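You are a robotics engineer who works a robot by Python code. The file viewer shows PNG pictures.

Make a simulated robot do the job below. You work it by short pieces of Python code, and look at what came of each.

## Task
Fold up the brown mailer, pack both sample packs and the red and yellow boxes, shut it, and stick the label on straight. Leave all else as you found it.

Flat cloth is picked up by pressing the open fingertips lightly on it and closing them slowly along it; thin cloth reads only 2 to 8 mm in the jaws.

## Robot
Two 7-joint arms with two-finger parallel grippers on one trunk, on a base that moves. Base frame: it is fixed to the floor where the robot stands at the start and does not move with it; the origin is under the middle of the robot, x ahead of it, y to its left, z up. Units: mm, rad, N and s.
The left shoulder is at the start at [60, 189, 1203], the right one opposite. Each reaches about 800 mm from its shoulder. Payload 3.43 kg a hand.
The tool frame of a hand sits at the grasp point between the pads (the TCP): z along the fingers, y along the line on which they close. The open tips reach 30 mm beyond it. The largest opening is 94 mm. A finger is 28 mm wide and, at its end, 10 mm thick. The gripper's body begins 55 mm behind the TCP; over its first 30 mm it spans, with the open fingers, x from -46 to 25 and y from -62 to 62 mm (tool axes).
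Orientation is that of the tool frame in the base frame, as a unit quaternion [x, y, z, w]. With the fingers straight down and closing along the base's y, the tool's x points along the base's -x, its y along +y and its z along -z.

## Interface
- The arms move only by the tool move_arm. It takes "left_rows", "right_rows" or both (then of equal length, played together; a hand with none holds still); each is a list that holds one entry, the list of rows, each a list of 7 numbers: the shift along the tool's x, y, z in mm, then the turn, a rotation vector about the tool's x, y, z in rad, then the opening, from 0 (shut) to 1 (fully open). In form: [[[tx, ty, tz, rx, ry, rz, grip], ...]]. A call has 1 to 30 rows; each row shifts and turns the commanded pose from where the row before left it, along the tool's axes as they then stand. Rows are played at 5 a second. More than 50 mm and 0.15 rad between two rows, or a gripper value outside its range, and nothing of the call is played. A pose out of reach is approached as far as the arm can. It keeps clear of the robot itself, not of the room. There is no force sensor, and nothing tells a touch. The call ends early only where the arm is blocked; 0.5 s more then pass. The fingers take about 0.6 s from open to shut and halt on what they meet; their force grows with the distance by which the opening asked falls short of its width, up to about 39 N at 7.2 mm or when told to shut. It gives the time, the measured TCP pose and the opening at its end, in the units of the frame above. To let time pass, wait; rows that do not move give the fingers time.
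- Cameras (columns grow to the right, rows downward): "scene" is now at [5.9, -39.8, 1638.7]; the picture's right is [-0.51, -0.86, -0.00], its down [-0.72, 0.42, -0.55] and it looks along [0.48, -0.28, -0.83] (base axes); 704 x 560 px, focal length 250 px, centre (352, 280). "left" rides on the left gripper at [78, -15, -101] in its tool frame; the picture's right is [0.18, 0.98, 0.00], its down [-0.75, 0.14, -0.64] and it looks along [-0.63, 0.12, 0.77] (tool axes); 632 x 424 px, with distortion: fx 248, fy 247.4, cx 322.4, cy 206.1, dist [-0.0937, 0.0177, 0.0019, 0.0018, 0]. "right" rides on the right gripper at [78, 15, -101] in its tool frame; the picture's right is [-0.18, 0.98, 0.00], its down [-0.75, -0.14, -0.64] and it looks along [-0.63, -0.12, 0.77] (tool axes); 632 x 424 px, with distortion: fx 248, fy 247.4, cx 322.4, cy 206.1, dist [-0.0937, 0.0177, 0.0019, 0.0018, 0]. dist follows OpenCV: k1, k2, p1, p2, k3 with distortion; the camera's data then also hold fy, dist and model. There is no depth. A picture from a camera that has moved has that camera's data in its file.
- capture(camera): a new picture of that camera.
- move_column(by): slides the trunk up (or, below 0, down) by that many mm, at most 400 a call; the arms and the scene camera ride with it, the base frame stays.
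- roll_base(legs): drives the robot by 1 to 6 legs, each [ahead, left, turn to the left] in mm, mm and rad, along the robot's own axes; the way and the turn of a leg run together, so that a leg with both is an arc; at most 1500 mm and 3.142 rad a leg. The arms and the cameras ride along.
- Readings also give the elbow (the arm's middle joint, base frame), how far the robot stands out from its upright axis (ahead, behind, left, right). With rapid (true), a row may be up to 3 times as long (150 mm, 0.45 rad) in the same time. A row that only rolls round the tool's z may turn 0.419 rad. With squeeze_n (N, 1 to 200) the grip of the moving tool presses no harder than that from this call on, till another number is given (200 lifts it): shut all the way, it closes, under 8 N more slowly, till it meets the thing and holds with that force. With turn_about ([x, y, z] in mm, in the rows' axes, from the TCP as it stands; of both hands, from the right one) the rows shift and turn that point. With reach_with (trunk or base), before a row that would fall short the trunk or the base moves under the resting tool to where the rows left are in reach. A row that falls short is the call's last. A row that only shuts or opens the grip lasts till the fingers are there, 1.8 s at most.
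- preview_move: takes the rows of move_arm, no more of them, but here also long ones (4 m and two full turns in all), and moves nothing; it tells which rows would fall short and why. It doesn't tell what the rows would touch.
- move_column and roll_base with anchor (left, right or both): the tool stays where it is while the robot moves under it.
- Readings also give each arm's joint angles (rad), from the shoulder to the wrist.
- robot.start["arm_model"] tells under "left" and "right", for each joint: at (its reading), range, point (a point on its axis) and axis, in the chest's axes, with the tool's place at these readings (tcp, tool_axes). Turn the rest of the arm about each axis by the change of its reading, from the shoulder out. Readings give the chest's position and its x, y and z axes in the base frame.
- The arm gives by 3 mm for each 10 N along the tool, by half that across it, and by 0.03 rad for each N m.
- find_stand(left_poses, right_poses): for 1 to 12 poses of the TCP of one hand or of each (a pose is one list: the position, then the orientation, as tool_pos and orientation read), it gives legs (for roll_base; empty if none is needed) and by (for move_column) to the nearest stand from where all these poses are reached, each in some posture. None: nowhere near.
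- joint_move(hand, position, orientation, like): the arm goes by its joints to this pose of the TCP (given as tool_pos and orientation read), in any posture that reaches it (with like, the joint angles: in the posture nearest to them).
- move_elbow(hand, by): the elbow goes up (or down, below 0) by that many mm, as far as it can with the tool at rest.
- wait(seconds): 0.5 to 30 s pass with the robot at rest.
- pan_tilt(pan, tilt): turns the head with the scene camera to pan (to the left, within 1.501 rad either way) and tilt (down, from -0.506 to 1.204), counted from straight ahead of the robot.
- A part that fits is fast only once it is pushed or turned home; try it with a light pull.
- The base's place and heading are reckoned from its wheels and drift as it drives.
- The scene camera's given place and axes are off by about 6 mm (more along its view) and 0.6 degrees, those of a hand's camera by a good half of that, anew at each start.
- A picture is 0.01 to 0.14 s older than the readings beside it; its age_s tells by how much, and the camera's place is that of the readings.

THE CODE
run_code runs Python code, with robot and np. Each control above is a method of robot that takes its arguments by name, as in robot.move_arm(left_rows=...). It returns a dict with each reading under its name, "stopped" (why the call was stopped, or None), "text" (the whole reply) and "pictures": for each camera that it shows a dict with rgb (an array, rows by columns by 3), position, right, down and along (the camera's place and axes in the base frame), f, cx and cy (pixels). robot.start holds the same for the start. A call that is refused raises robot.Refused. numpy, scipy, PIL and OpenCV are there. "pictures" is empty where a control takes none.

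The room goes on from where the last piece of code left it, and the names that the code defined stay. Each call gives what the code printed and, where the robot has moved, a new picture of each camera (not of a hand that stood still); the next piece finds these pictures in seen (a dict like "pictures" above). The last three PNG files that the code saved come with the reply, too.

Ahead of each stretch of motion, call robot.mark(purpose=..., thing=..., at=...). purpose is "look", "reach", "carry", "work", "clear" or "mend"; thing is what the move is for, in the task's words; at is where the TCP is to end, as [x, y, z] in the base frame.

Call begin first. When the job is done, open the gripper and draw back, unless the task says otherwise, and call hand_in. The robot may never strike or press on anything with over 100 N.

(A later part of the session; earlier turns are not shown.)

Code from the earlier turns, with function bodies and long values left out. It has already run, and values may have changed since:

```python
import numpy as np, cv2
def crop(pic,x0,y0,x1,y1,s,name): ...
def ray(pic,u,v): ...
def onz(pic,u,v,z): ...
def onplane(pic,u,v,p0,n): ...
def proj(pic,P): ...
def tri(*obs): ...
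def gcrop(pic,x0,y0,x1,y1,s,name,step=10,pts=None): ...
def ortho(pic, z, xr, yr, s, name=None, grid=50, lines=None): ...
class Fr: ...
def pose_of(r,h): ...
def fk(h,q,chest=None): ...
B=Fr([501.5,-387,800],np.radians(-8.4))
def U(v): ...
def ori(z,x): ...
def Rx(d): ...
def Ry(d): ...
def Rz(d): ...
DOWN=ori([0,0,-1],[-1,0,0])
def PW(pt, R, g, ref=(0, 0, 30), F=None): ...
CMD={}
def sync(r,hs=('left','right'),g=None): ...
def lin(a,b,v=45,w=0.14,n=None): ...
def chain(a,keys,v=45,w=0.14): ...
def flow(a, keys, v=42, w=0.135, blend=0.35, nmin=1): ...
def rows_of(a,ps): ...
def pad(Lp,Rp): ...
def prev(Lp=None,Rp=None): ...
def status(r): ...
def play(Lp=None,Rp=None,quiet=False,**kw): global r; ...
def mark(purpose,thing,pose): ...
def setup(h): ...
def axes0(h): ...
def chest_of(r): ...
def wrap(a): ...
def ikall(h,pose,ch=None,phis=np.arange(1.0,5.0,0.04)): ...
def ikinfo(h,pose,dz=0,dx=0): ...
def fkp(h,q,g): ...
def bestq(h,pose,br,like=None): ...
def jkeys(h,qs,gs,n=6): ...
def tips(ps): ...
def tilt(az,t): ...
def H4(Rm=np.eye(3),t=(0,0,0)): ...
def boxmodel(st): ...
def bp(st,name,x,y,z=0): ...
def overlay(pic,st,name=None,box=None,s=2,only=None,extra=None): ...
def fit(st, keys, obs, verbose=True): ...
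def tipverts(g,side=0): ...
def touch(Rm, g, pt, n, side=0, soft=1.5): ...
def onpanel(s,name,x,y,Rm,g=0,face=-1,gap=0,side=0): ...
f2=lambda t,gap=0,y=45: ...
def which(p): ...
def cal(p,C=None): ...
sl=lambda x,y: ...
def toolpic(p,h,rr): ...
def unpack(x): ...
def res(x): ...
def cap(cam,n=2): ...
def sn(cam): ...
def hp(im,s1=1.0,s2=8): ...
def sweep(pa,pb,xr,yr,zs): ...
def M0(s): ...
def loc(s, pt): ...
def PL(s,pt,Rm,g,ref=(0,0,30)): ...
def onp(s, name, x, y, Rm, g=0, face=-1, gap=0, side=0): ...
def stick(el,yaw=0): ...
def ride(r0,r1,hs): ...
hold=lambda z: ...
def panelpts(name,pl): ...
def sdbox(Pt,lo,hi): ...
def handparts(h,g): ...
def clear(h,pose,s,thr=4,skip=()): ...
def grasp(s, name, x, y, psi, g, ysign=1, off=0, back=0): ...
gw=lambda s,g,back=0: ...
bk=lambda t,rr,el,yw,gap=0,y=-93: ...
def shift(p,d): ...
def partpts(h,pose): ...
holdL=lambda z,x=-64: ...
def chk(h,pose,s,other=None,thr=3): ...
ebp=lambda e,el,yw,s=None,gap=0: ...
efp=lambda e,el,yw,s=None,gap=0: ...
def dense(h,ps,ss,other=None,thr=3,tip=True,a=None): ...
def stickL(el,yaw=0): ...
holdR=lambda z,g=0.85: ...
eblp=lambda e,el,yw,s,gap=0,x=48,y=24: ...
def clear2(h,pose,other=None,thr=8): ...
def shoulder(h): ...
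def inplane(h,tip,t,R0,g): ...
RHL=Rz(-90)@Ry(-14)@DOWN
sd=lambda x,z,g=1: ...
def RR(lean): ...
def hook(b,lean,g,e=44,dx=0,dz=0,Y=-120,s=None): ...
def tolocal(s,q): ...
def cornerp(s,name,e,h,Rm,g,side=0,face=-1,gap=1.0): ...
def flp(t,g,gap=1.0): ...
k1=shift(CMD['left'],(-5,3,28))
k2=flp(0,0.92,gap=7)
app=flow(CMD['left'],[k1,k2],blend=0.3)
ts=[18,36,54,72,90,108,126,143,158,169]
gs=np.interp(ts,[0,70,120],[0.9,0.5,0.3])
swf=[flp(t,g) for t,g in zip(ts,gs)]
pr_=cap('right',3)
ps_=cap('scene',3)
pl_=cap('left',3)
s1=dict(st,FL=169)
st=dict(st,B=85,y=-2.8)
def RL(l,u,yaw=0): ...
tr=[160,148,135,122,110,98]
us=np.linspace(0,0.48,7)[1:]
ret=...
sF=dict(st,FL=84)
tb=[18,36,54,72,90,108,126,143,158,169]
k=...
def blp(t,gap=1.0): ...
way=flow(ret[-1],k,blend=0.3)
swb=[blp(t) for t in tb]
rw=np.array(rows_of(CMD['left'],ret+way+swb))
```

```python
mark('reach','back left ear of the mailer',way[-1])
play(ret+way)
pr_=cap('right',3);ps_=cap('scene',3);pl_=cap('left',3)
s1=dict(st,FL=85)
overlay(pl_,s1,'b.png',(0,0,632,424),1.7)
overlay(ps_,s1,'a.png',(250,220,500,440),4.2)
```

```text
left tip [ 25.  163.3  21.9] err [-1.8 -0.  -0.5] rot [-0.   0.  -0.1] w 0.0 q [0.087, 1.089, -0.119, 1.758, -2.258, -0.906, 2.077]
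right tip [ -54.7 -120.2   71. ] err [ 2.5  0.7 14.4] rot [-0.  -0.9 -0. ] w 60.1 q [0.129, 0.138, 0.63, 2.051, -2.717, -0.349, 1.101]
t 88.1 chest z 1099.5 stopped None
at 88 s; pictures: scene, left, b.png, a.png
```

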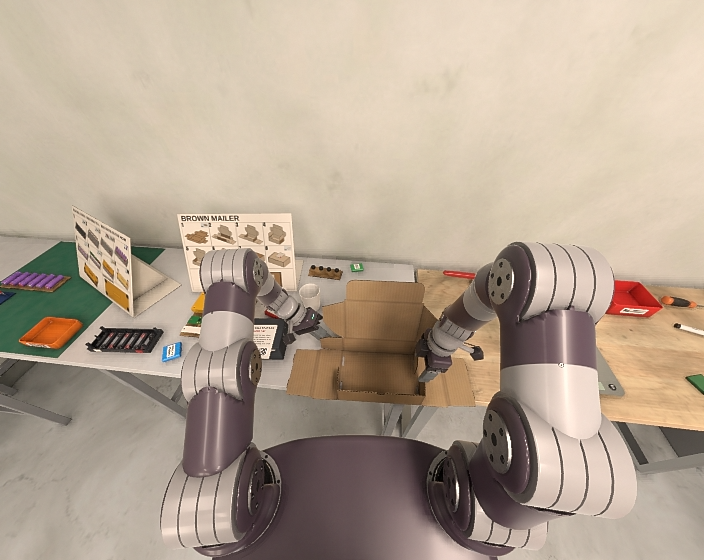

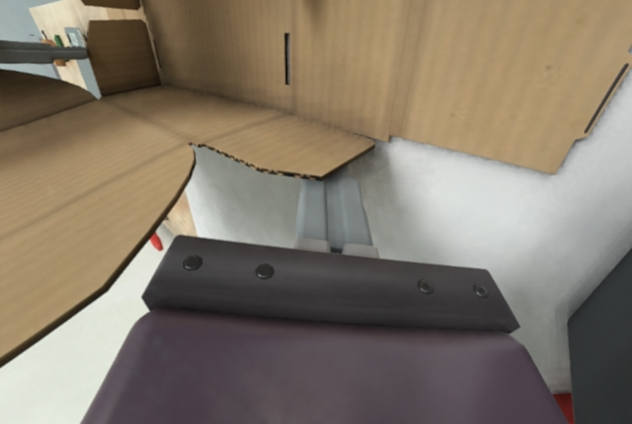

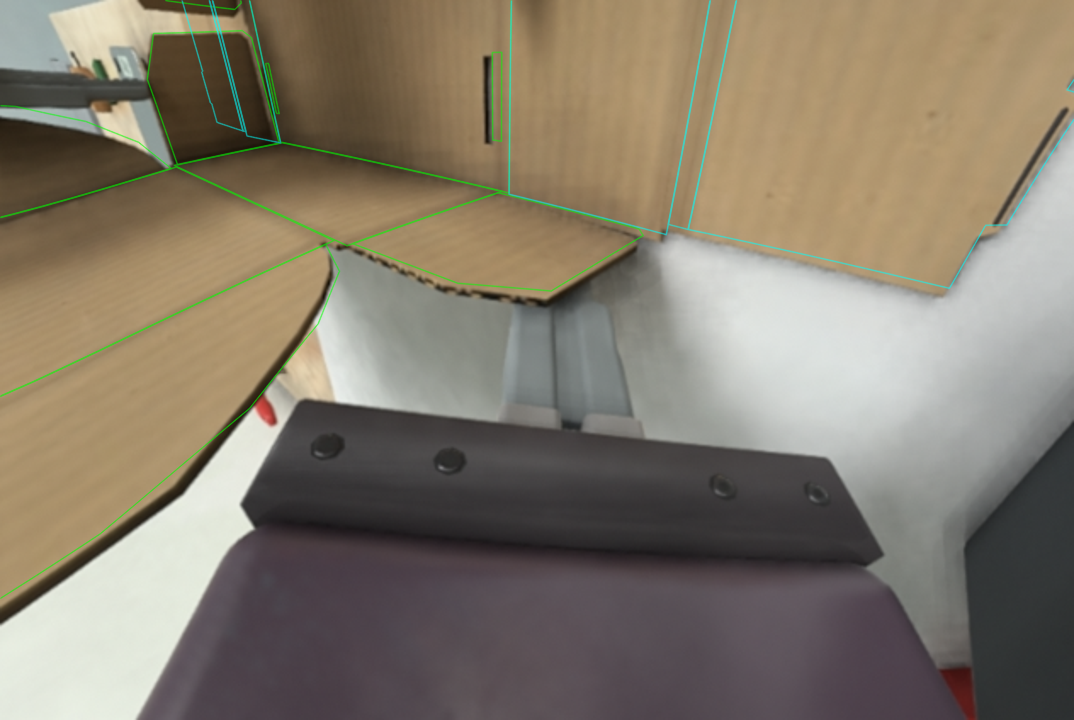

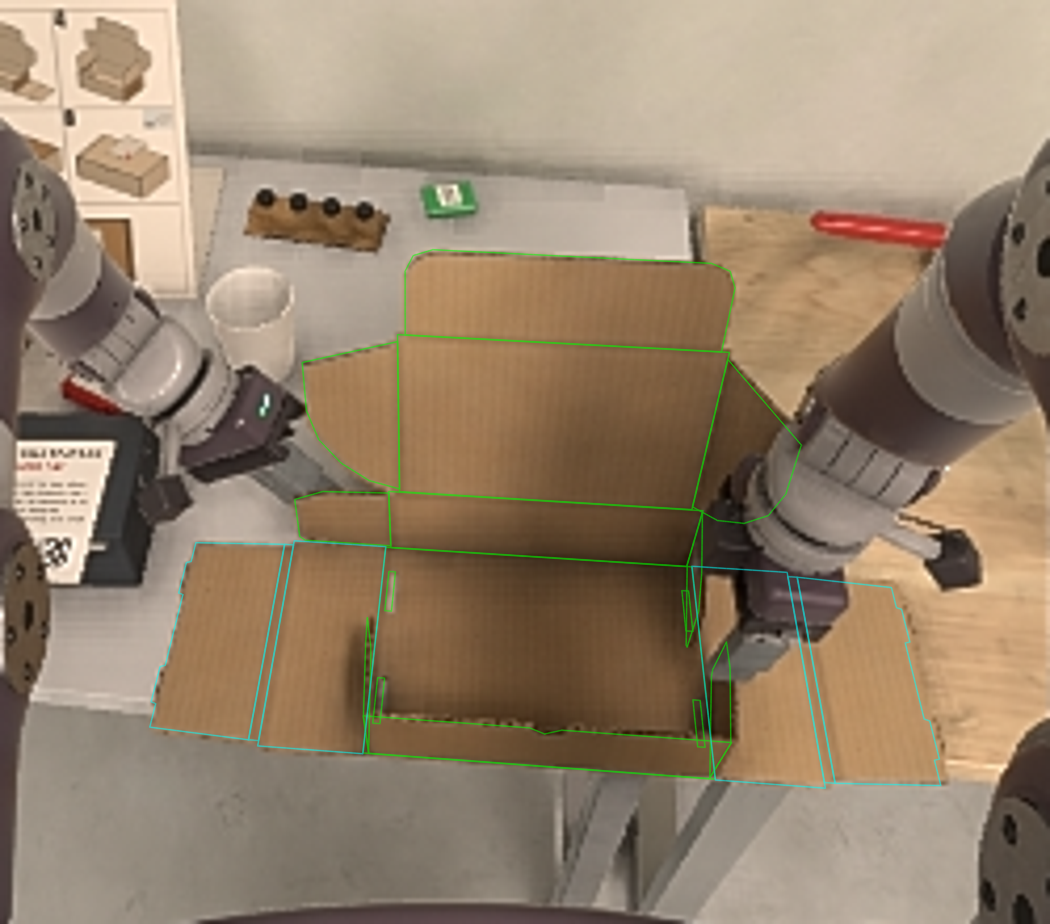

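```python
mark('work','back left ear of the mailer',swb[-1])
play(swb)
pr_=cap('right',3);ps_=cap('scene',3);pl_=cap('left',3)
s1=dict(st,FL=85,BL=169)
overlay(pl_,s1,'b.png',(0,0,632,424),1.7)
overlay(ps_,s1,'a.png',(250,220,500,440),4.2)
```

```text
left tip [-14.6  68.3  26.8] err [-1.4  0.9 -1.3] rot [-0.1  0.  -0.3] w 0.0 q [-0.307, 0.728, 0.127, 2.197, -0.946, -0.468, 1.717]
right tip [ -54.8 -120.2   71. ] err [ 2.5  0.7 14.4] rot [ 0.  -0.8 -0. ] w 60.0 q [0.129, 0.138, 0.63, 2.049, -2.716, -0.349, 1.101]
t 90.6 chest z 1099.5 stopped None
at 91 s; pictures: scene, left, b.png, a.png
```

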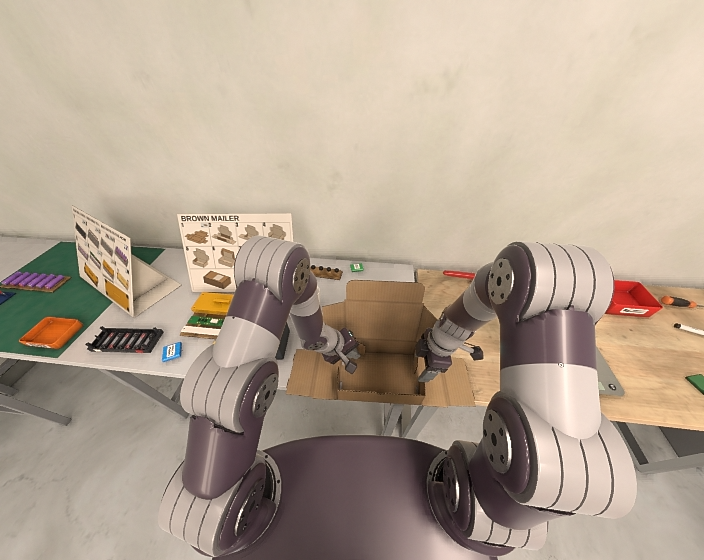

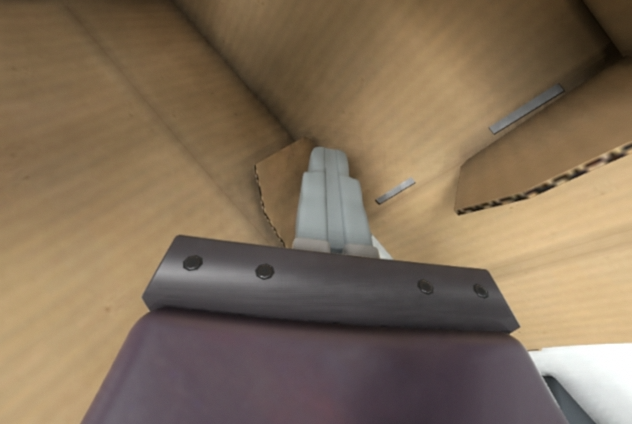

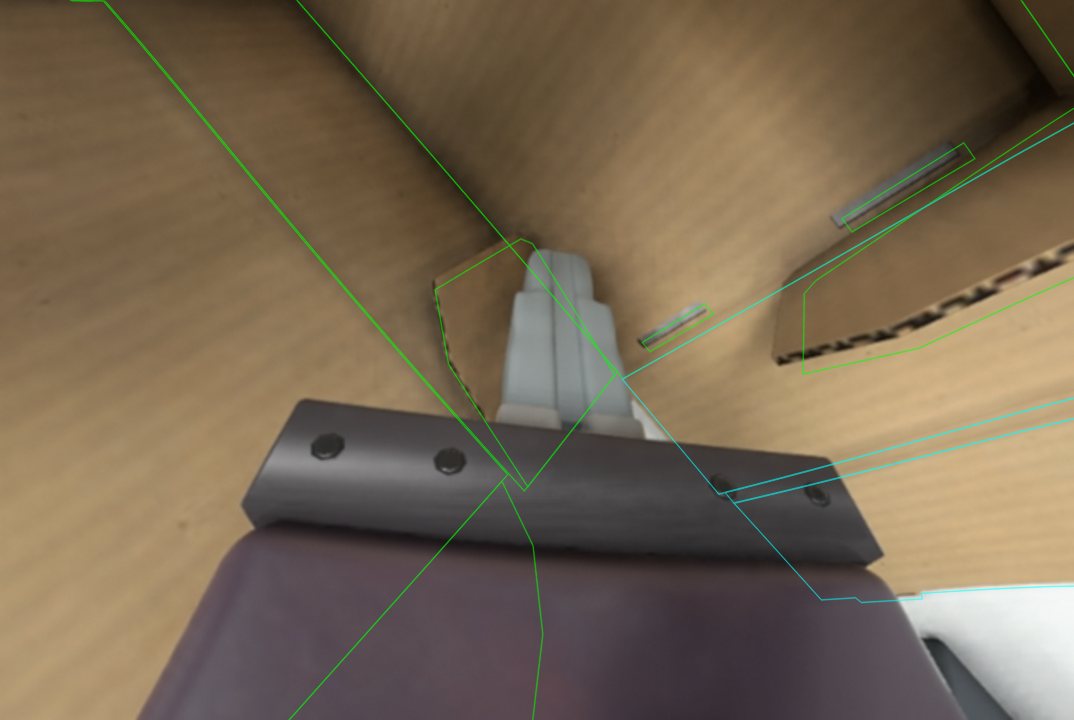

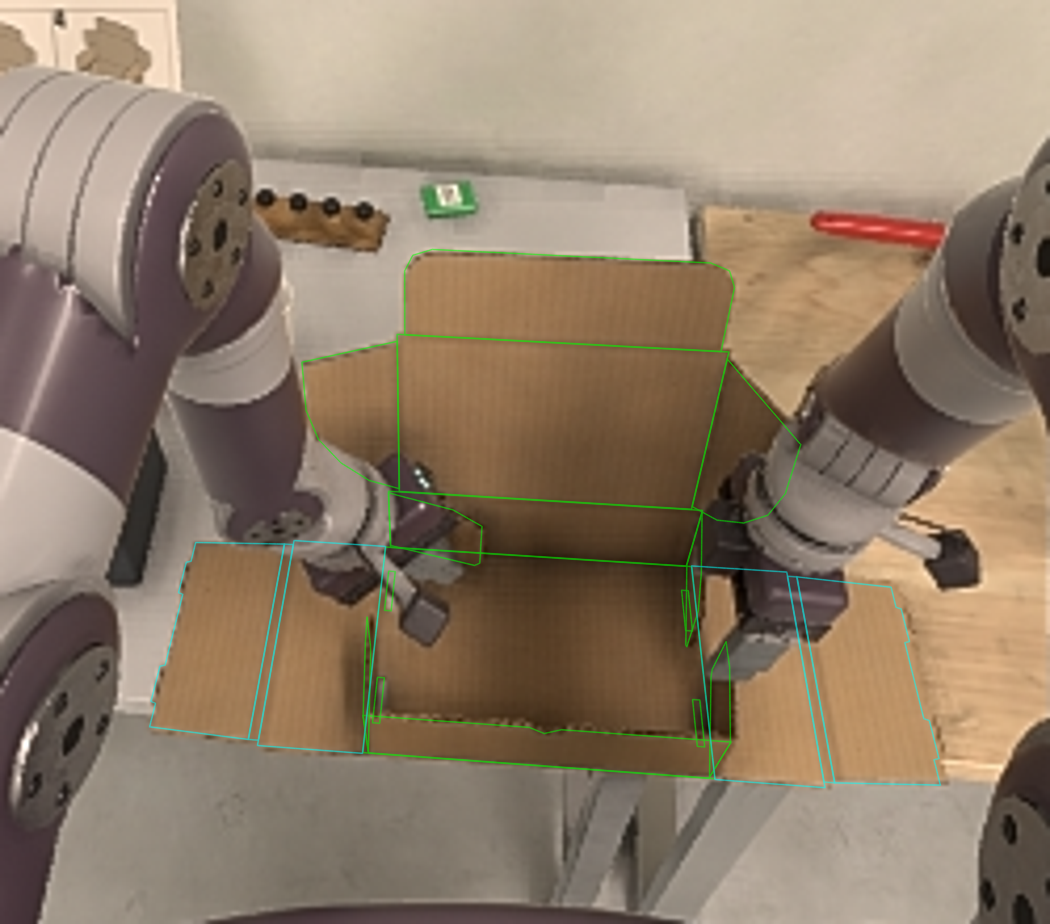

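```python
gcrop(pl_,230,60,632,260,2.7,'b.png',20)
ortho(B.pic(ps_),0,(-200,120),(100,420),3,'a.png',20)
```

```text
at 91 s; pictures: b.png, a.png
```

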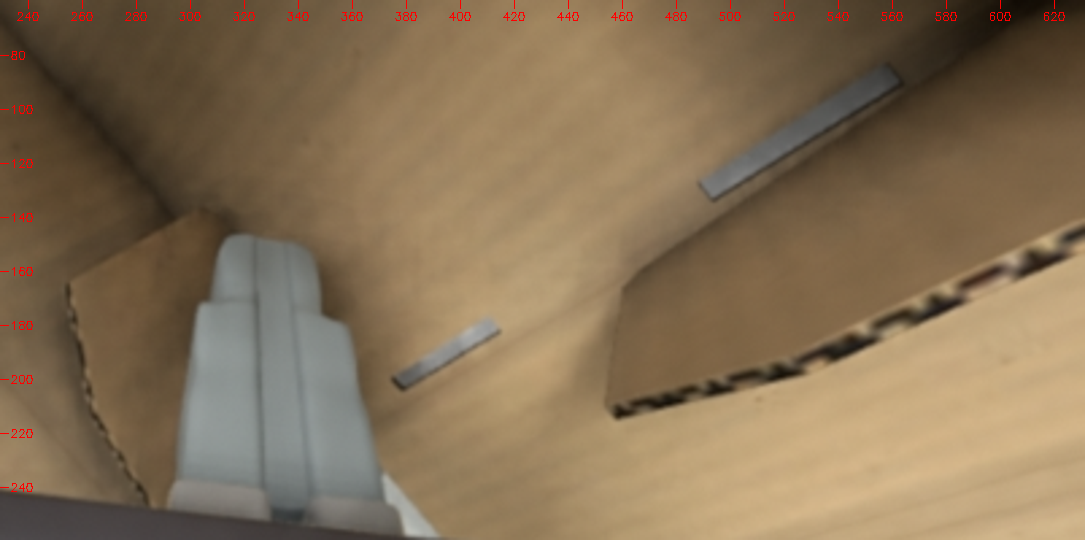

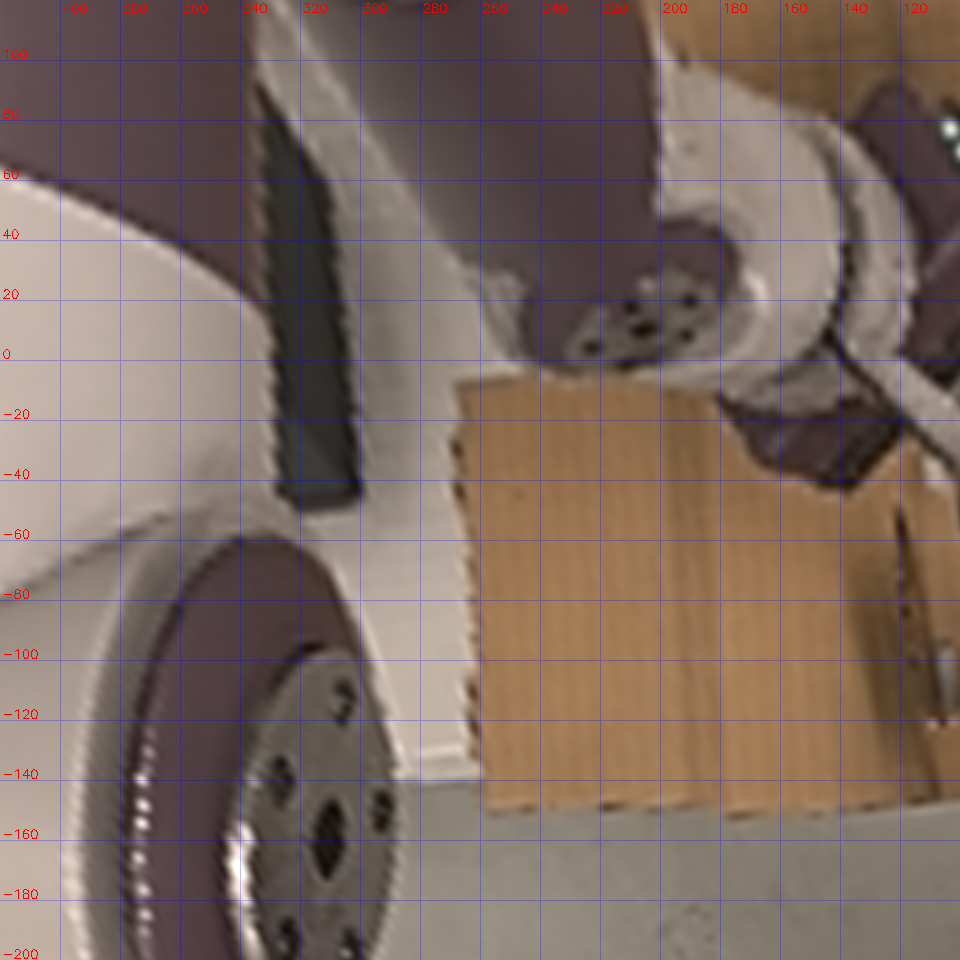

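```python
obsL=[(pl_,'base',(-56.5,113.5,1.5),(564.5,90.3)),(pl_,'base',(-56.5,108.5,1.5),(558,82.3)),(pl_,'base',(-25,113.5,1.5),(493.5,134)),(pl_,'base',(-25,108.5,1.5),(488,127)),
      (pl_,'base',(25,113.5,1.5),(415,182)),(pl_,'base',(25,108.5,1.5),(410.5,177)),(pl_,'base',(56.5,113.5,1.5),(378.5,204.3)),(pl_,'base',(56.5,108.5,1.5),(374.3,199.8)),
      (pl_,'FL',(71,55,-1.5),(457.5,214.5)),(pl_,'FL',(71,7,1.5),(460.5,166)),(pl_,'BL',(71,-55,-1.5),(256,164)),(pl_,'BL',(71,-7,-1.5),(304,136.5))]
sL=fit(s1,['x','y','yaw','FL','BL','F'],obsL)
def mind(h,pose,s,name,parts):
    p=B.b(pose[0]);Rm=B.R.T@pose[1];M,pl=boxmodel(s)[name];Q=panelpts(name,pl);Q=(Q@M[:3,:2].T+M[:3,3]-p)@Rm;hp=handparts(h,pose[2])
    d=min(sdbox(Q,*hp[k]).min() for k in parts)-1.5
    # finger corners against the face
    for k in parts:
        lo,hi=hp[k];V=np.array([[x,y,z] for x in(lo[0],hi[0]) for y in(lo[1],hi[1]) for z in(lo[2],hi[2])])@Rm.T+p;V=(V-M[:3,3])@M[:3,:3]
        for v in V:
            if cv2.pointPolygonTest(np.array(pl,'f4'),(float(v[0]),float(v[1])),False)>0: d=min(d,abs(v[2])-1.5)
    return d
def touchp(h,s,name,x,y,Rm,g,side,gap=1.0):
    n=-boxmodel(s)[name][0][:3,2];p0=cornerp(s,name,x,y,Rm,g,side,gap=gap);parts=['tip-','fin-'] if side<0 else ['tip+','fin+']
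    t=45.
    while t>0:
        d=mind(h,shift(p0,n*t),s,name,parts)-gap
        if d<0.1: break
        t-=max(0.1,d*0.9)
    return shift(p0,n*max(t,0))
```

```text
{'x': -61.4, 'y': -5.5, 'yaw': 3.2, 'FL': 86.3, 'BL': 166.6, 'F': 90.6} res [ 0.7  0.5  0.6 -0.8  0.4  0.4  0.  -0.5 -1.5  1.4 -2.   0.2 -1.7  1.3 -2.   0.4  0.7 -0.1  1.5 -2.  -1.3  1.5  1.8 -0.4]
at 91 s; pictures: none, as the robot has not moved
```

```python
st=dict(st,x=-62.5,y=-3.8,yaw=3.15,F=89.5,B=85,FL=86.5,BL=85)
def sS(O,rho,s=None,sd_='L'):
    s=dict(s or st);s['O'+sd_]=O;s['I'+sd_]=rho
    for k in('F'+sd_,'B'+sd_): s[k]=max(s[k],min(90,O))
    return s
def outer_gap(h,pose,s,sd_):
    return mind(h,pose,s,'O'+sd_,['tip+','fin+'] if h=='left' else ['tip-','fin-'])
#        O  rho  d   y  lean yaw  open
tab=[(0,0,58,68,38,20,0),(6,6,57,68,38,20,0),(13,13,55,66,38,19,0),(21,20,53,60,38,16,0),(31,27,52,52,38,12,8),(43,32,52,45,38,7,25),(55,38,52,40,38,3,45),(67,45,52,38,38,0,58),(78,54,52,38,37,0,64),(85,67,48,38,34,0,64)]
def rollp(O,rho,d,y,l,yw,op,gap=1.0,s=None): return touchp('left',sS(O,rho,s),'IL',d,y,stickL(90-l,yw),op/94,-1,gap)
up=[rollp(*t) for t in tab];ups=[sS(t[0],t[1]) for t in tab]
for t,p,s in zip(tab,up,ups):
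    print(t,np.round(tips([p])[0]),'outer gap %.1f'%outer_gap('left',p,s,'L'),chk('left',p,s,CMD['right']))
PP=partpts('left',up[0]);Q=np.vstack(list(PP.values()));print('max X below z=4',Q[Q[:,2]<4][:,0].max(),'min z',Q[:,2].min())
for p in (up[0],up[4],up[-1]): ikinfo('left',p)
```

```text
(0, 0, 58, 68, 38, 20, 0) [-147.  253.  -31.] outer gap 73.4 ['IL/fin- 1']
(6, 6, 57, 68, 38, 20, 0) [-139.  257.    2.] outer gap 70.1 []
(13, 13, 55, 66, 38, 19, 0) [-135.  252.   28.] outer gap 66.7 []
(21, 20, 53, 60, 38, 16, 0) [-127.  238.   55.] outer gap 62.0 []
(31, 27, 52, 52, 38, 12, 8) [-118.  221.   78.] outer gap 59.3 []
(43, 32, 52, 45, 38, 7, 25) [-111.  203.   93.] outer gap 56.6 []
(55, 38, 52, 40, 38, 3, 45) [-107.  181.  100.] outer gap 50.1 []
(67, 45, 52, 38, 38, 0, 58) [-109.  153.  101.] outer gap 37.5 []
(78, 54, 52, 38, 37, 0, 64) [-108.  124.   96.] outer gap 21.6 []
(85, 67, 48, 38, 34, 0, 64) [-106.  102.   85.] outer gap 9.4 []
max X below z=4 -133.98169682425913 min z -36.47579766970529
   A margin 0.34 [ 0.62  0.78  0.49  2.12  1.58  0.62 -2.  ] phi 2.96..3.48
   B margin 0.70 [ 0.62  0.52  0.9   1.86 -1.73 -0.63  1.35] phi 2.96..3.48
   A margin 0.26 [ 0.42  0.38  0.45  2.21  1.17  0.7  -1.42] phi 2.68..3.12
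   B margin 0.51 [ 0.42  0.19  0.74  2.03 -2.05 -0.73  1.84] phi 2.68..3.12
   A margin 0.35 [-0.09  0.3   0.48  2.18  1.33  0.61 -1.25] phi 2.64..3.04
   B margin 0.48 [-0.09  0.2   0.63  2.08 -1.87 -0.62  1.96] phi 2.64..3.04
at 91 s; pictures: none, as the robot has not moved
```

```python
def touch2(h,s,name,x,y,Rm,g,back=True,gap=1.0):
    # upper (inner) finger touches the outer face of the panel; its tip edge (back or pad side) lies over (x,y)
    sg_=-1 if h=='left' else 1
    M=boxmodel(s)[name][0];n=-M[:3,2];Rw=Rz(s['yaw'])@Rm
    p0=PW(M[:3,:3]@np.array([x,y,0.])+M[:3,3],Rw,g,(0,sg_*(g*47+(9.5 if back else 0)),30));parts=['tip-','fin-'] if sg_<0 else ['tip+','fin+']
    t=50.
    while t>-5:
        d=mind(h,shift(p0,n*t),s,name,parts)-gap
        if d<0.1: break
        t-=max(0.1,d*0.9)
    return shift(p0,n*t)
def rollp(O,rho,d,y,l,yw,op,gap=1.0,s=None): return touch2('left',sS(O,rho,s),'IL',d,y,stickL(90-l,yw),op/94,O+rho<180-l,gap)
tab=[(0,0,60,70,38,20,0),(6,6,59,70,38,20,0),(13,13,56,67,38,19,0),(21,20,54,61,38,16,0),(31,27,52,53,38,12,6),(43,32,52,45,38,7,22),(55,38,52,40,38,3,42),(67,45,52,38,38,0,56),(78,54,52,38,37,0,62),(85,67,42,38,34,0,62)]
up=[rollp(*t) for t in tab];ups=[sS(t[0],t[1]) for t in tab]
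for t,p,s in zip(tab,up,ups):
    Q=np.vstack(list(partpts('left',p).values()));Q=Q[Q[:,2]<4]
    print(t,np.round(tips([p])[0]),'outer gap %.1f'%outer_gap('left',p,s,'L'),chk('left',p,s,CMD['right']),Q[:,0].max() if len(Q) else '')
def wrap(O,rho,l,d=42,y=38,og=1.5,s=None):
    lo,hi=8,90
    for _ in range(9):
        m=(lo+hi)/2;p=rollp(O,rho,d,y,l,0,m,gap=1.75,s=s);S_=sS(O,rho,s)
        M=boxmodel(S_)['OL'][0];V=tipverts(m/94,1)@(B.R.T@p[1]).T+B.b(p[0]);dd=-((V-M[:3,3])@M[:3,2]).max()-1.5
        if dd>og: hi=m
        else: lo=m
    return p
tw=[(88,82,30),(89.5,97,26),(90,112,22),(90,127,18),(90,141,13),(90,153,9),(90,164,5),(90,173,2),(90,180,0)]
wr=[wrap(*t,og=1.75) for t in tw];wrs=[sS(t[0],t[1]) for t in tw]
for t,p,s in zip(tw,wr,wrs): print(t,np.round(tolocal(st,tips([p])[0]),1),'open %.1f'%(p[2]*94),chk('left',p,s,CMD['right']))
for p in (wr[2],wr[5],wr[-1]): ikinfo('left',p)
```

```text
(0, 0, 60, 70, 38, 20, 0) [-149.  256.  -20.] outer gap 72.2 [] -136.40216660663583
(6, 6, 59, 70, 38, 20, 0) [-149.  256.    5.] outer gap 69.2 [] -142.26947081982902
(13, 13, 56, 67, 38, 19, 0) [-146.  248.   30.] outer gap 64.5 [] 
(21, 20, 54, 61, 38, 16, 0) [-139.  236.   55.] outer gap 60.7 [] 
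(31, 27, 52, 53, 38, 12, 6) [-130.  219.   78.] outer gap 57.6 [] 
(43, 32, 52, 45, 38, 7, 22) [-121.  201.   93.] outer gap 55.3 [] 
(55, 38, 52, 40, 38, 3, 42) [-114.  179.  101.] outer gap 48.7 [] 
(67, 45, 52, 38, 38, 0, 56) [-109.  152.  101.] outer gap 36.5 [] 
(78, 54, 52, 38, 37, 0, 62) [-108.  125.   95.] outer gap 21.3 [] 
(85, 67, 42, 38, 34, 0, 62) [-107.  105.   84.] outer gap 11.2 [] 
(88, 82, 30) [-38.   99.4  75.5] open 55.6 []
(89.5, 97, 26) [-38.   96.4  64.5] open 55.9 []
(90, 112, 22) [-38.   96.6  54.8] open 53.0 []
(90, 127, 18) [-38.   98.7  46.7] open 47.2 []
(90, 141, 13) [-38.  101.8  40.8] open 39.9 []
(90, 153, 9) [-38.  105.2  36.7] open 32.5 []
(90, 164, 5) [-38.  108.8  33.9] open 25.1 []
(90, 173, 2) [-38.  112.   32.3] open 18.7 ['OL/fin+ 3']
(90, 180, 0) [-38.  114.5  31.5] open 13.6 ['OL/fin+ 2', 'SL/fin+ 2', 'SL/fin- 2', 'IL/fin- 2']
Traceback (most recent call last):
  File "code93", line 30, in <module>
    for p in (wr[2],wr[5],wr[-1]): ikinfo('left',p)
                                   ~~~~~~^^^^^^^^^^
  File "code13", line 30, in ikinfo
    c,A=chest_of(r);o=ikall(h,pose,(c+A@np.array([dx,0,dz]),A))
                      ~~~~~^^^^^^^^^^^^^^^^^^^^^^^^^^^^^^^^^^^^
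  File "code13", line 24, in ikall
    for q5,q6,q7 in((a5,b6,a7),(wrap(a5+np.pi),-b6,wrap(a7+np.pi))):
                                ~~~~^^^^^^^^^^
TypeError: wrap() missing 2 required positional arguments: 'rho' and 'l'
at 91 s; pictures: none, as the robot has not moved
```

```python
wrapp=wrap
def wrap(a): return (a+np.pi)%(2*np.pi)-np.pi
for p in (wr[2],wr[5],wr[-1]): ikinfo('left',p)
trb=[155,138,120,100]
def blr(t,yw):
    e=np.interp(t,[100,170],[46,49]);return cornerp(dict(st,BL=t),'BL',e,-(30+(169-t)*0.08),stickL(np.interp(t,[100,170],[57,60]),yw),0,0,gap=1.0)
retb=[blr(t,yw) for t,yw in zip(trb,[28,25,22,20])]
pre=shift(up[0],Rz(20)@np.array([0,14,0]))
k=[PL(st,[5,150,40],stickL(57,20),0),PL(st,[-80,205,45],stickL(55,20),0),shift(pre,(-8,2,42)),pre]
way=flow(retb[-1],k,blend=0.3)
print('ret');dense('left',retb,[dict(st,BL=t) for t in trb],CMD['right'])
print('way');dense('left',way,st,CMD['right'],a=retb[-1],thr=7)
print(np.round(tips(retb+way+up[:1])))
print('up');dense('left',up+wr,ups+wrs,CMD['right'],a=way[-1],thr=4,tip=False)
prev(retb+way+up+wr)
rw=np.array(rows_of(CMD['left'],retb+way+up+wr));print(np.linalg.norm(rw[:,3:6],axis=1).max(),np.linalg.norm(rw[:,:3],axis=1).max())
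```

```text
A margin 0.53 [-0.29  0.22  0.66  2.04  1.24  0.4  -0.98] phi 2.64..3.04
   B margin 0.53 [-0.29  0.22  0.66  2.04 -1.9  -0.4   2.17] phi 2.64..3.04
   A margin 0.53 [-0.44  0.3   0.58  2.03  0.73  0.22 -0.34] phi 2.60..3.00
   B margin 0.34 [-0.44  0.41  0.42  2.14 -2.28 -0.19  2.66] phi 2.84..3.00
   A margin 0.60 [-0.52  0.29  0.65  1.94 -0.    0.26  0.46] phi 2.56..3.00
   B none
ret
 row 0 {'BL/tip+': -1.0, 'BL/tip-': -4.0, 'BL/fin-': 2.0}
 row 1 {'BL/tip-': 0.0}
 row 2 {'BL/tip-': 0.0}
 row 3 {'BL/tip-': 0.0}
way
 row 0 {'BL/tip+': 1.0, 'BL/tip-': -4.0, 'BL/fin-': 4.0}
 row 6 {'IL/tip-': 4.0}
[[ -23.   71.   30.]
 [ -34.   80.   32.]
 [ -42.   93.   34.]
 [ -27.  117.   36.]
 [ -59.  141.   39.]
 [ -92.  161.   41.]
 [-126.  181.   43.]
 [-152.  204.   42.]
 [-159.  239.   32.]
 [-160.  267.   15.]
 [-154.  269.  -20.]
 [-149.  256.  -20.]]
up
 row 17 {'OL/fin+': 3.0, 'SL/fin+': 3.0}
 row 18 {'OL/fin+': 2.0, 'SL/fin+': 2.0, 'IL/fin-': 2.0, 'SL/fin-': 2.0}
preview 30 rows: left hand would fall short: row 9 (row 9: the arm would meet the robot's body; short by 31.0 mm and 0.017 rad; another posture of the arm reaches the last pose; with reach_with the robot looks for a place from which the rows are in reach)
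0.08726646259971647 39.54803357264865
at 91 s; pictures: scene
```

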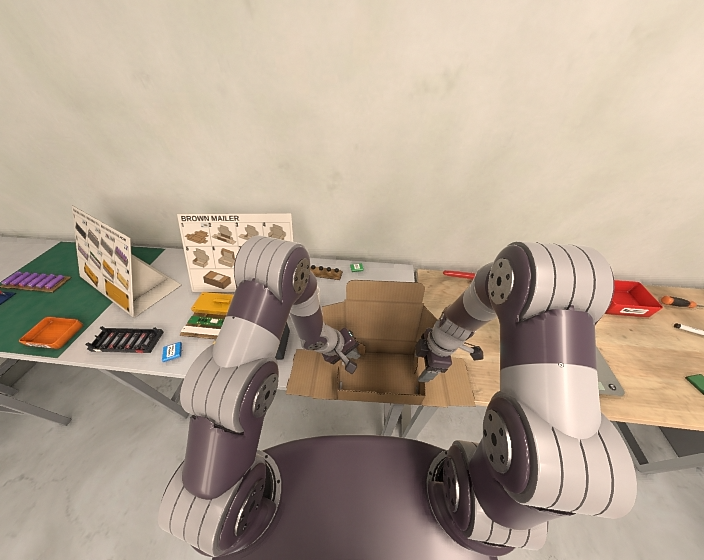

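```python
def pv(Lp=None,Rp=None):
    d,n=pad(Lp,Rp)
    idx=list(range(n)) if n<=30 else sorted(set(np.linspace(0,n-1,30).round().astype(int)))
    return robot.preview_move(**{h+'_rows':[rows_of(CMD[h],[ps[i] for i in idx])] for h,ps in d.items()})['text']
for l,yw in((38,20),(38,12),(38,6),(38,0),(45,10),(45,0),(30,10),(30,0)):
    u0=rollp(0,0,60,70,l,yw,0);pre=shift(u0,Rz(yw)@np.array([0,14,0]))
    k=[PL(st,[5,150,40],stickL(57,20),0),PL(st,[-50,215,45],stickL(90-l,yw),0),shift(pre,(-2,2,42)),pre,u0]
    w_=flow(retb[-1],k,blend=0.3)
    print(l,yw,len(retb+w_),pv(retb+w_)[:170],clear2('left',pre),clear2('left',shift(pre,(-2,2,42))))
```

```text
38 20 11 every row is in reach [] []
38 12 11 every row is in reach [] []
38 6 11 every row is in reach [] []
38 0 11 every row is in reach [] []
45 10 11 every row is in reach [] []
45 0 12 every row is in reach [] []
30 10 11 every row is in reach [] []
30 0 12 every row is in reach [] []
at 91 s; pictures: scene
```

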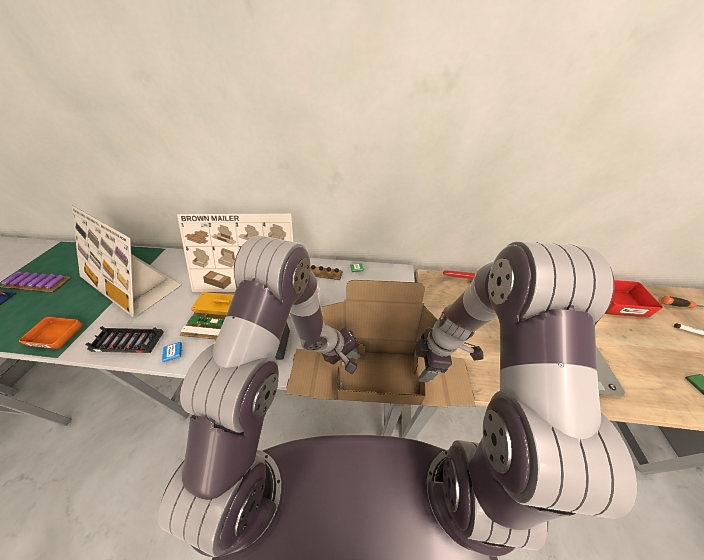

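```python
def RWl(l,pt,yw=0): return Rz(yw)@Rx(-l)@Ry(-pt)@DOWN
def rollp(O,rho,d,y,l,yw,op,gap=1.0,s=None,pt=0): return touch2('left',sS(O,rho,s),'IL',d,y,RWl(l,pt,yw),op/94,O+rho<180-l,gap)
def wrapp(O,rho,l,pt,d=42,y=30,og=1.75,s=None):
    lo,hi=8,90
    for _ in range(9):
        m=(lo+hi)/2;p=rollp(O,rho,d,y,l,0,m,gap=1.75,s=s,pt=pt);S_=sS(O,rho,s)
        M=boxmodel(S_)['OL'][0];V=tipverts(m/94,1)@(B.R.T@p[1]).T+B.b(p[0]);dd=-((V-M[:3,3])@M[:3,2]).max()-1.5
        if dd>og: hi=m
        else: lo=m
    return p
tab=[(0,0,60,69,38,10,0),(6,6,59,69,38,10,0),(13,13,56,66,38,9,0),(21,20,54,58,38,7,0),(31,27,52,48,38,4,6),(43,32,52,39,38,2,22),(55,38,52,33,38,0,42),(67,45,52,30,38,0,56),(78,54,52,30,37,0,62),(85,67,42,30,34,0,62)]
up=[rollp(*t) for t in tab];ups=[sS(t[0],t[1]) for t in tab]
for PT in (14,19):
    tw=[(88,82,30,2),(89.5,97,26,5),(90,112,22,8),(90,127,18,11),(90,141,13,PT*0.85),(90,153,9,PT),(90,164,5,PT),(90,173,2,PT),(90,180,0,PT)]
    wr=[wrapp(*t) for t in tw];wrs=[sS(t[0],t[1]) for t in tw]
    pre=shift(up[0],Rz(10)@np.array([0,14,0]))
    k=[PL(st,[5,150,40],stickL(57,18),0),PL(st,[-45,222,48],stickL(55,12),0),shift(pre,(-2,2,44)),pre]
    way=flow(retb[-1],k,blend=0.3)
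    print(PT,len(retb+way+up+wr),pv(retb+way+up+wr))
    for p in (wr[2],wr[5],wr[-1]): ikinfo('left',p)
print('way');dense('left',way,st,CMD['right'],a=retb[-1],thr=7)
print('up');dense('left',up+wr,ups+wrs,CMD['right'],a=way[-1],thr=4,tip=False)
for p in (pre,up[0],up[1]):
    Q=np.vstack(list(partpts('left',p).values()));Q=Q[Q[:,2]<4];print(np.round(tips([p])[0]),Q[:,0].max())
```

```text
14 30 every row is in reach
   A margin 0.45 [-0.32  0.14  0.75  2.07  1.74  0.34 -1.43] phi 2.72..3.12
   B margin 0.45 [-0.32  0.14  0.75  2.07 -1.4  -0.34  1.71] phi 2.72..3.12
   A margin 0.22 [-0.52 -0.09  1.1   1.88  2.23  0.04 -1.76] phi 2.76..2.96
   B margin 0.45 [-0.52  0.13  0.79  2.07 -0.22 -0.15  0.69] phi 2.76..3.16
   A margin 0.45 [-0.61  0.13  0.84  1.99 -1.78  0.13  2.31] phi 2.72..3.08
   B margin 0.50 [-0.61  0.21  0.72  2.07  1.08 -0.14 -0.55] phi 2.72..3.12
19 30 every row is in reach
   A margin 0.45 [-0.32  0.14  0.75  2.07  1.74  0.34 -1.43] phi 2.72..3.12
   B margin 0.45 [-0.32  0.14  0.75  2.07 -1.4  -0.34  1.71] phi 2.72..3.12
   A margin 0.01 [-0.56 -0.27  1.31  1.81 -2.78  0.07 -2.99] phi 2.84..2.84
   B margin 0.41 [-0.56  0.16  0.77  2.15  0.08 -0.3   0.44] phi 2.84..3.24
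   A margin 0.32 [-0.65  0.01  1.01  1.95 -2.05  0.2   2.62] phi 2.80..3.04
   B margin 0.48 [-0.65  0.16  0.8   2.08  0.81 -0.25 -0.23] phi 2.80..3.20
way
 row 0 {'BL/tip+': 1.0, 'BL/tip-': -4.0, 'BL/fin-': 4.0}
 row 6 {'IL/tip-': 2.0}
up
 row 17 {'OL/fin+': 3.0, 'SL/fin+': 3.0}
 row 18 {'OL/fin+': 2.0, 'SL/fin+': 2.0, 'IL/fin-': 2.0, 'SL/fin-': 2.0}
[-150.  270.  -21.] -137.2374625844276
[-147.  256.  -21.] -134.80638809709058
[-147.  256.    5.] -138.19985213092437
at 91 s; pictures: scene
```

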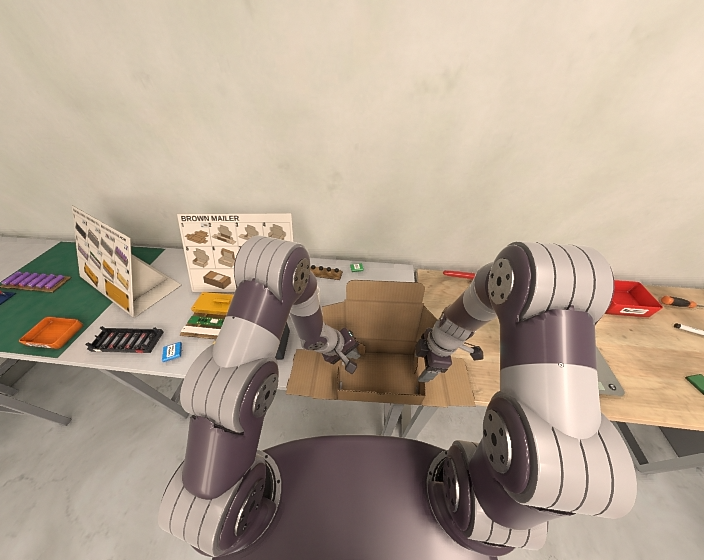

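```python
abv=shift(pre,(-4,17,44))
k=[PL(st,[5,150,40],stickL(57,18),0),PL(st,[-45,228,48],stickL(55,12),0),abv]
way=flow(retb[-1],k,blend=0.3)
dense('left',way+[shift(pre,(0,2,0)),up[0]],st,CMD['right'],a=retb[-1],thr=7)
t=pv(retb+way+[shift(pre,(0,2,0))]+up);print(t)
if 'every row' in t:
    mark('reach','left side wall of the mailer',up[0])
    play(retb+way)
    pr_=cap('right',3);ps_=cap('scene',3);pl_=cap('left',3)
    overlay(pl_,st,'b.png',(0,0,632,424),1.7,extra=[[(-130,150,0),(-130,250,0),(-130,350,0),(-130,250,0)]])
    overlay(ps_,st,'a.png',(250,220,500,440),4.2)
```

```text
row 0 {'BL/tip+': 1.0, 'BL/tip-': -4.0, 'BL/fin-': 4.0}
 row 7 {'IL/tip-': 1.0}
every row is in reach
left tip [-153.2  289.    22.9] err [ 0.5  1.9 -0.3] rot [ 0.  -0.  -0.3] w 0.0 q [0.693, 0.808, 0.099, 2.286, -2.103, -0.632, 1.499]
right tip [ -55.  -119.    70.5] err [ 2.2  1.9 13.9] rot [ 0.  -0.8 -0. ] w 60.2 q [0.129, 0.14, 0.63, 2.049, -2.716, -0.349, 1.101]
t 93.8 chest z 1100.9 stopped None
at 94 s; pictures: scene, left, b.png, a.png
```

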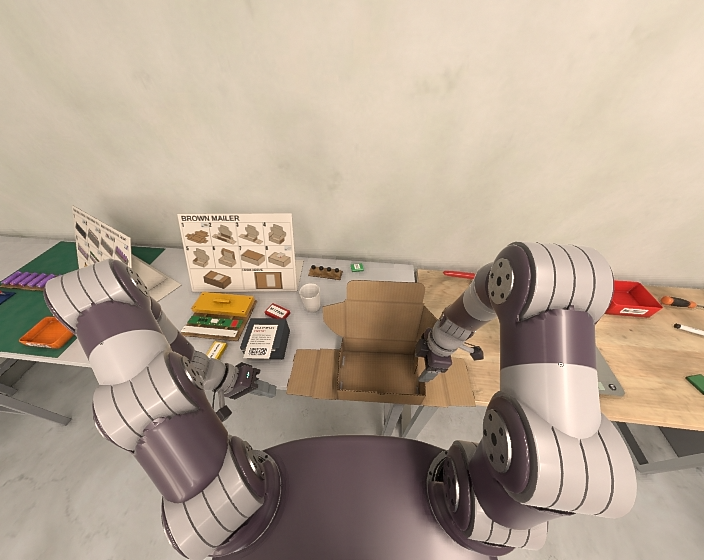

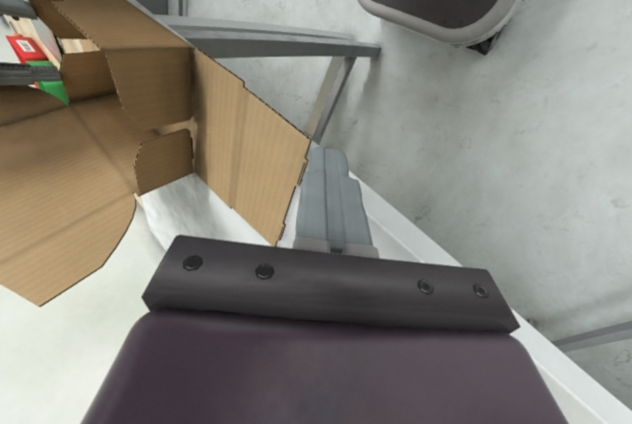

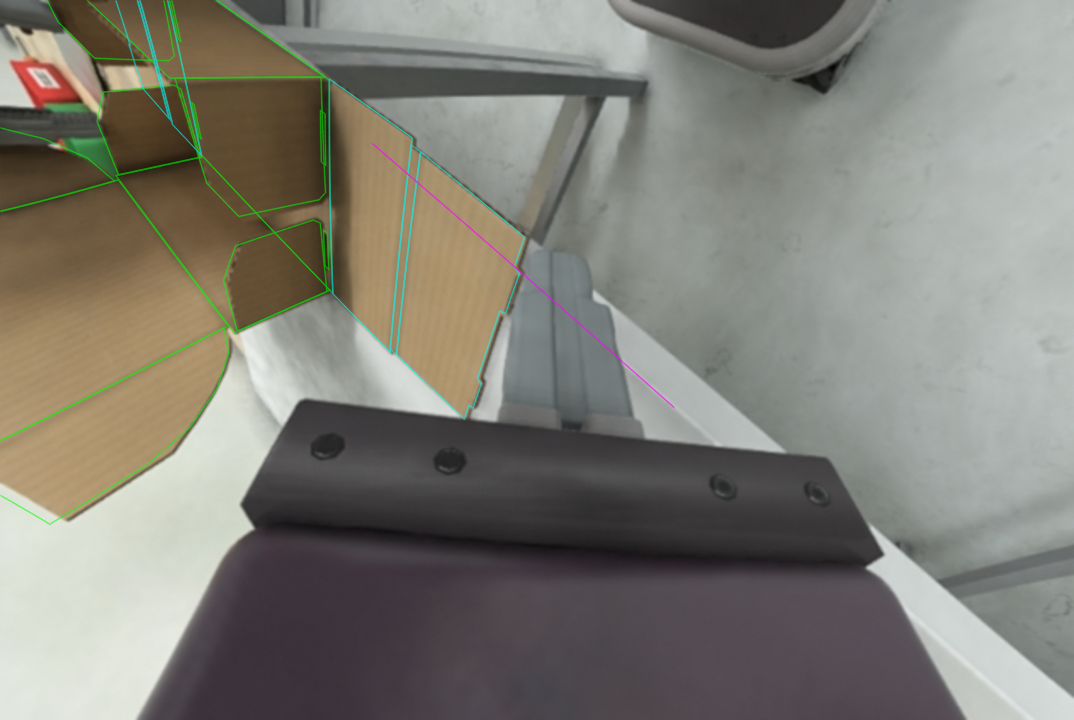

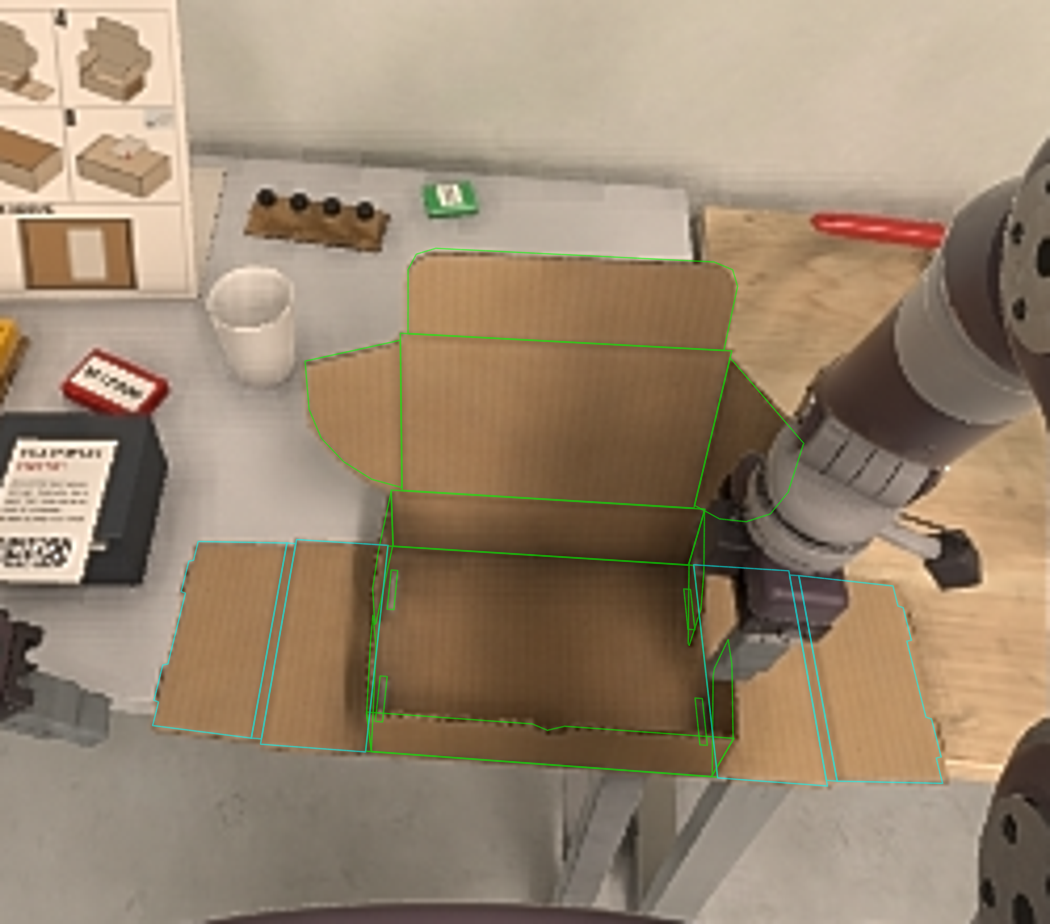

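```python
def lag(ps,g0,f=0.7):
    gs=[g0]+[p[2] for p in ps]
    out=[(p[0],p[1],gs[i]*f+gs[i+1]*(1-f)) for i,p in enumerate(ps)]
    out[-1]=ps[-1]
    return out
mark('work','left side wall of the mailer',up[-2])
dn=lin(CMD['left'],shift(pre,(0,1,0)),n=2)
play(dn+lag(up[:9],0))
pr_=cap('right',3);ps_=cap('scene',3);pl_=cap('left',3)
s1=ups[8]
overlay(pl_,s1,'b.png',(0,0,632,424),1.7)
overlay(ps_,s1,'a.png',(250,220,500,440),4.2)
```

```text
left tip [-98.7 126.   95. ] err [0.9 1.  0.4] rot [ 0.1 -0.   0.1] w 61.4 q [0.035, 0.564, 0.037, 2.398, -1.855, -0.672, 1.803]
right tip [ -55.  -119.2   70.4] err [ 2.3  1.7 13.8] rot [-0.  -0.9 -0. ] w 60.2 q [0.129, 0.138, 0.63, 2.049, -2.716, -0.349, 1.101]
t 96.4 chest z 1100.9 stopped None
at 96 s; pictures: scene, left, b.png, a.png
```

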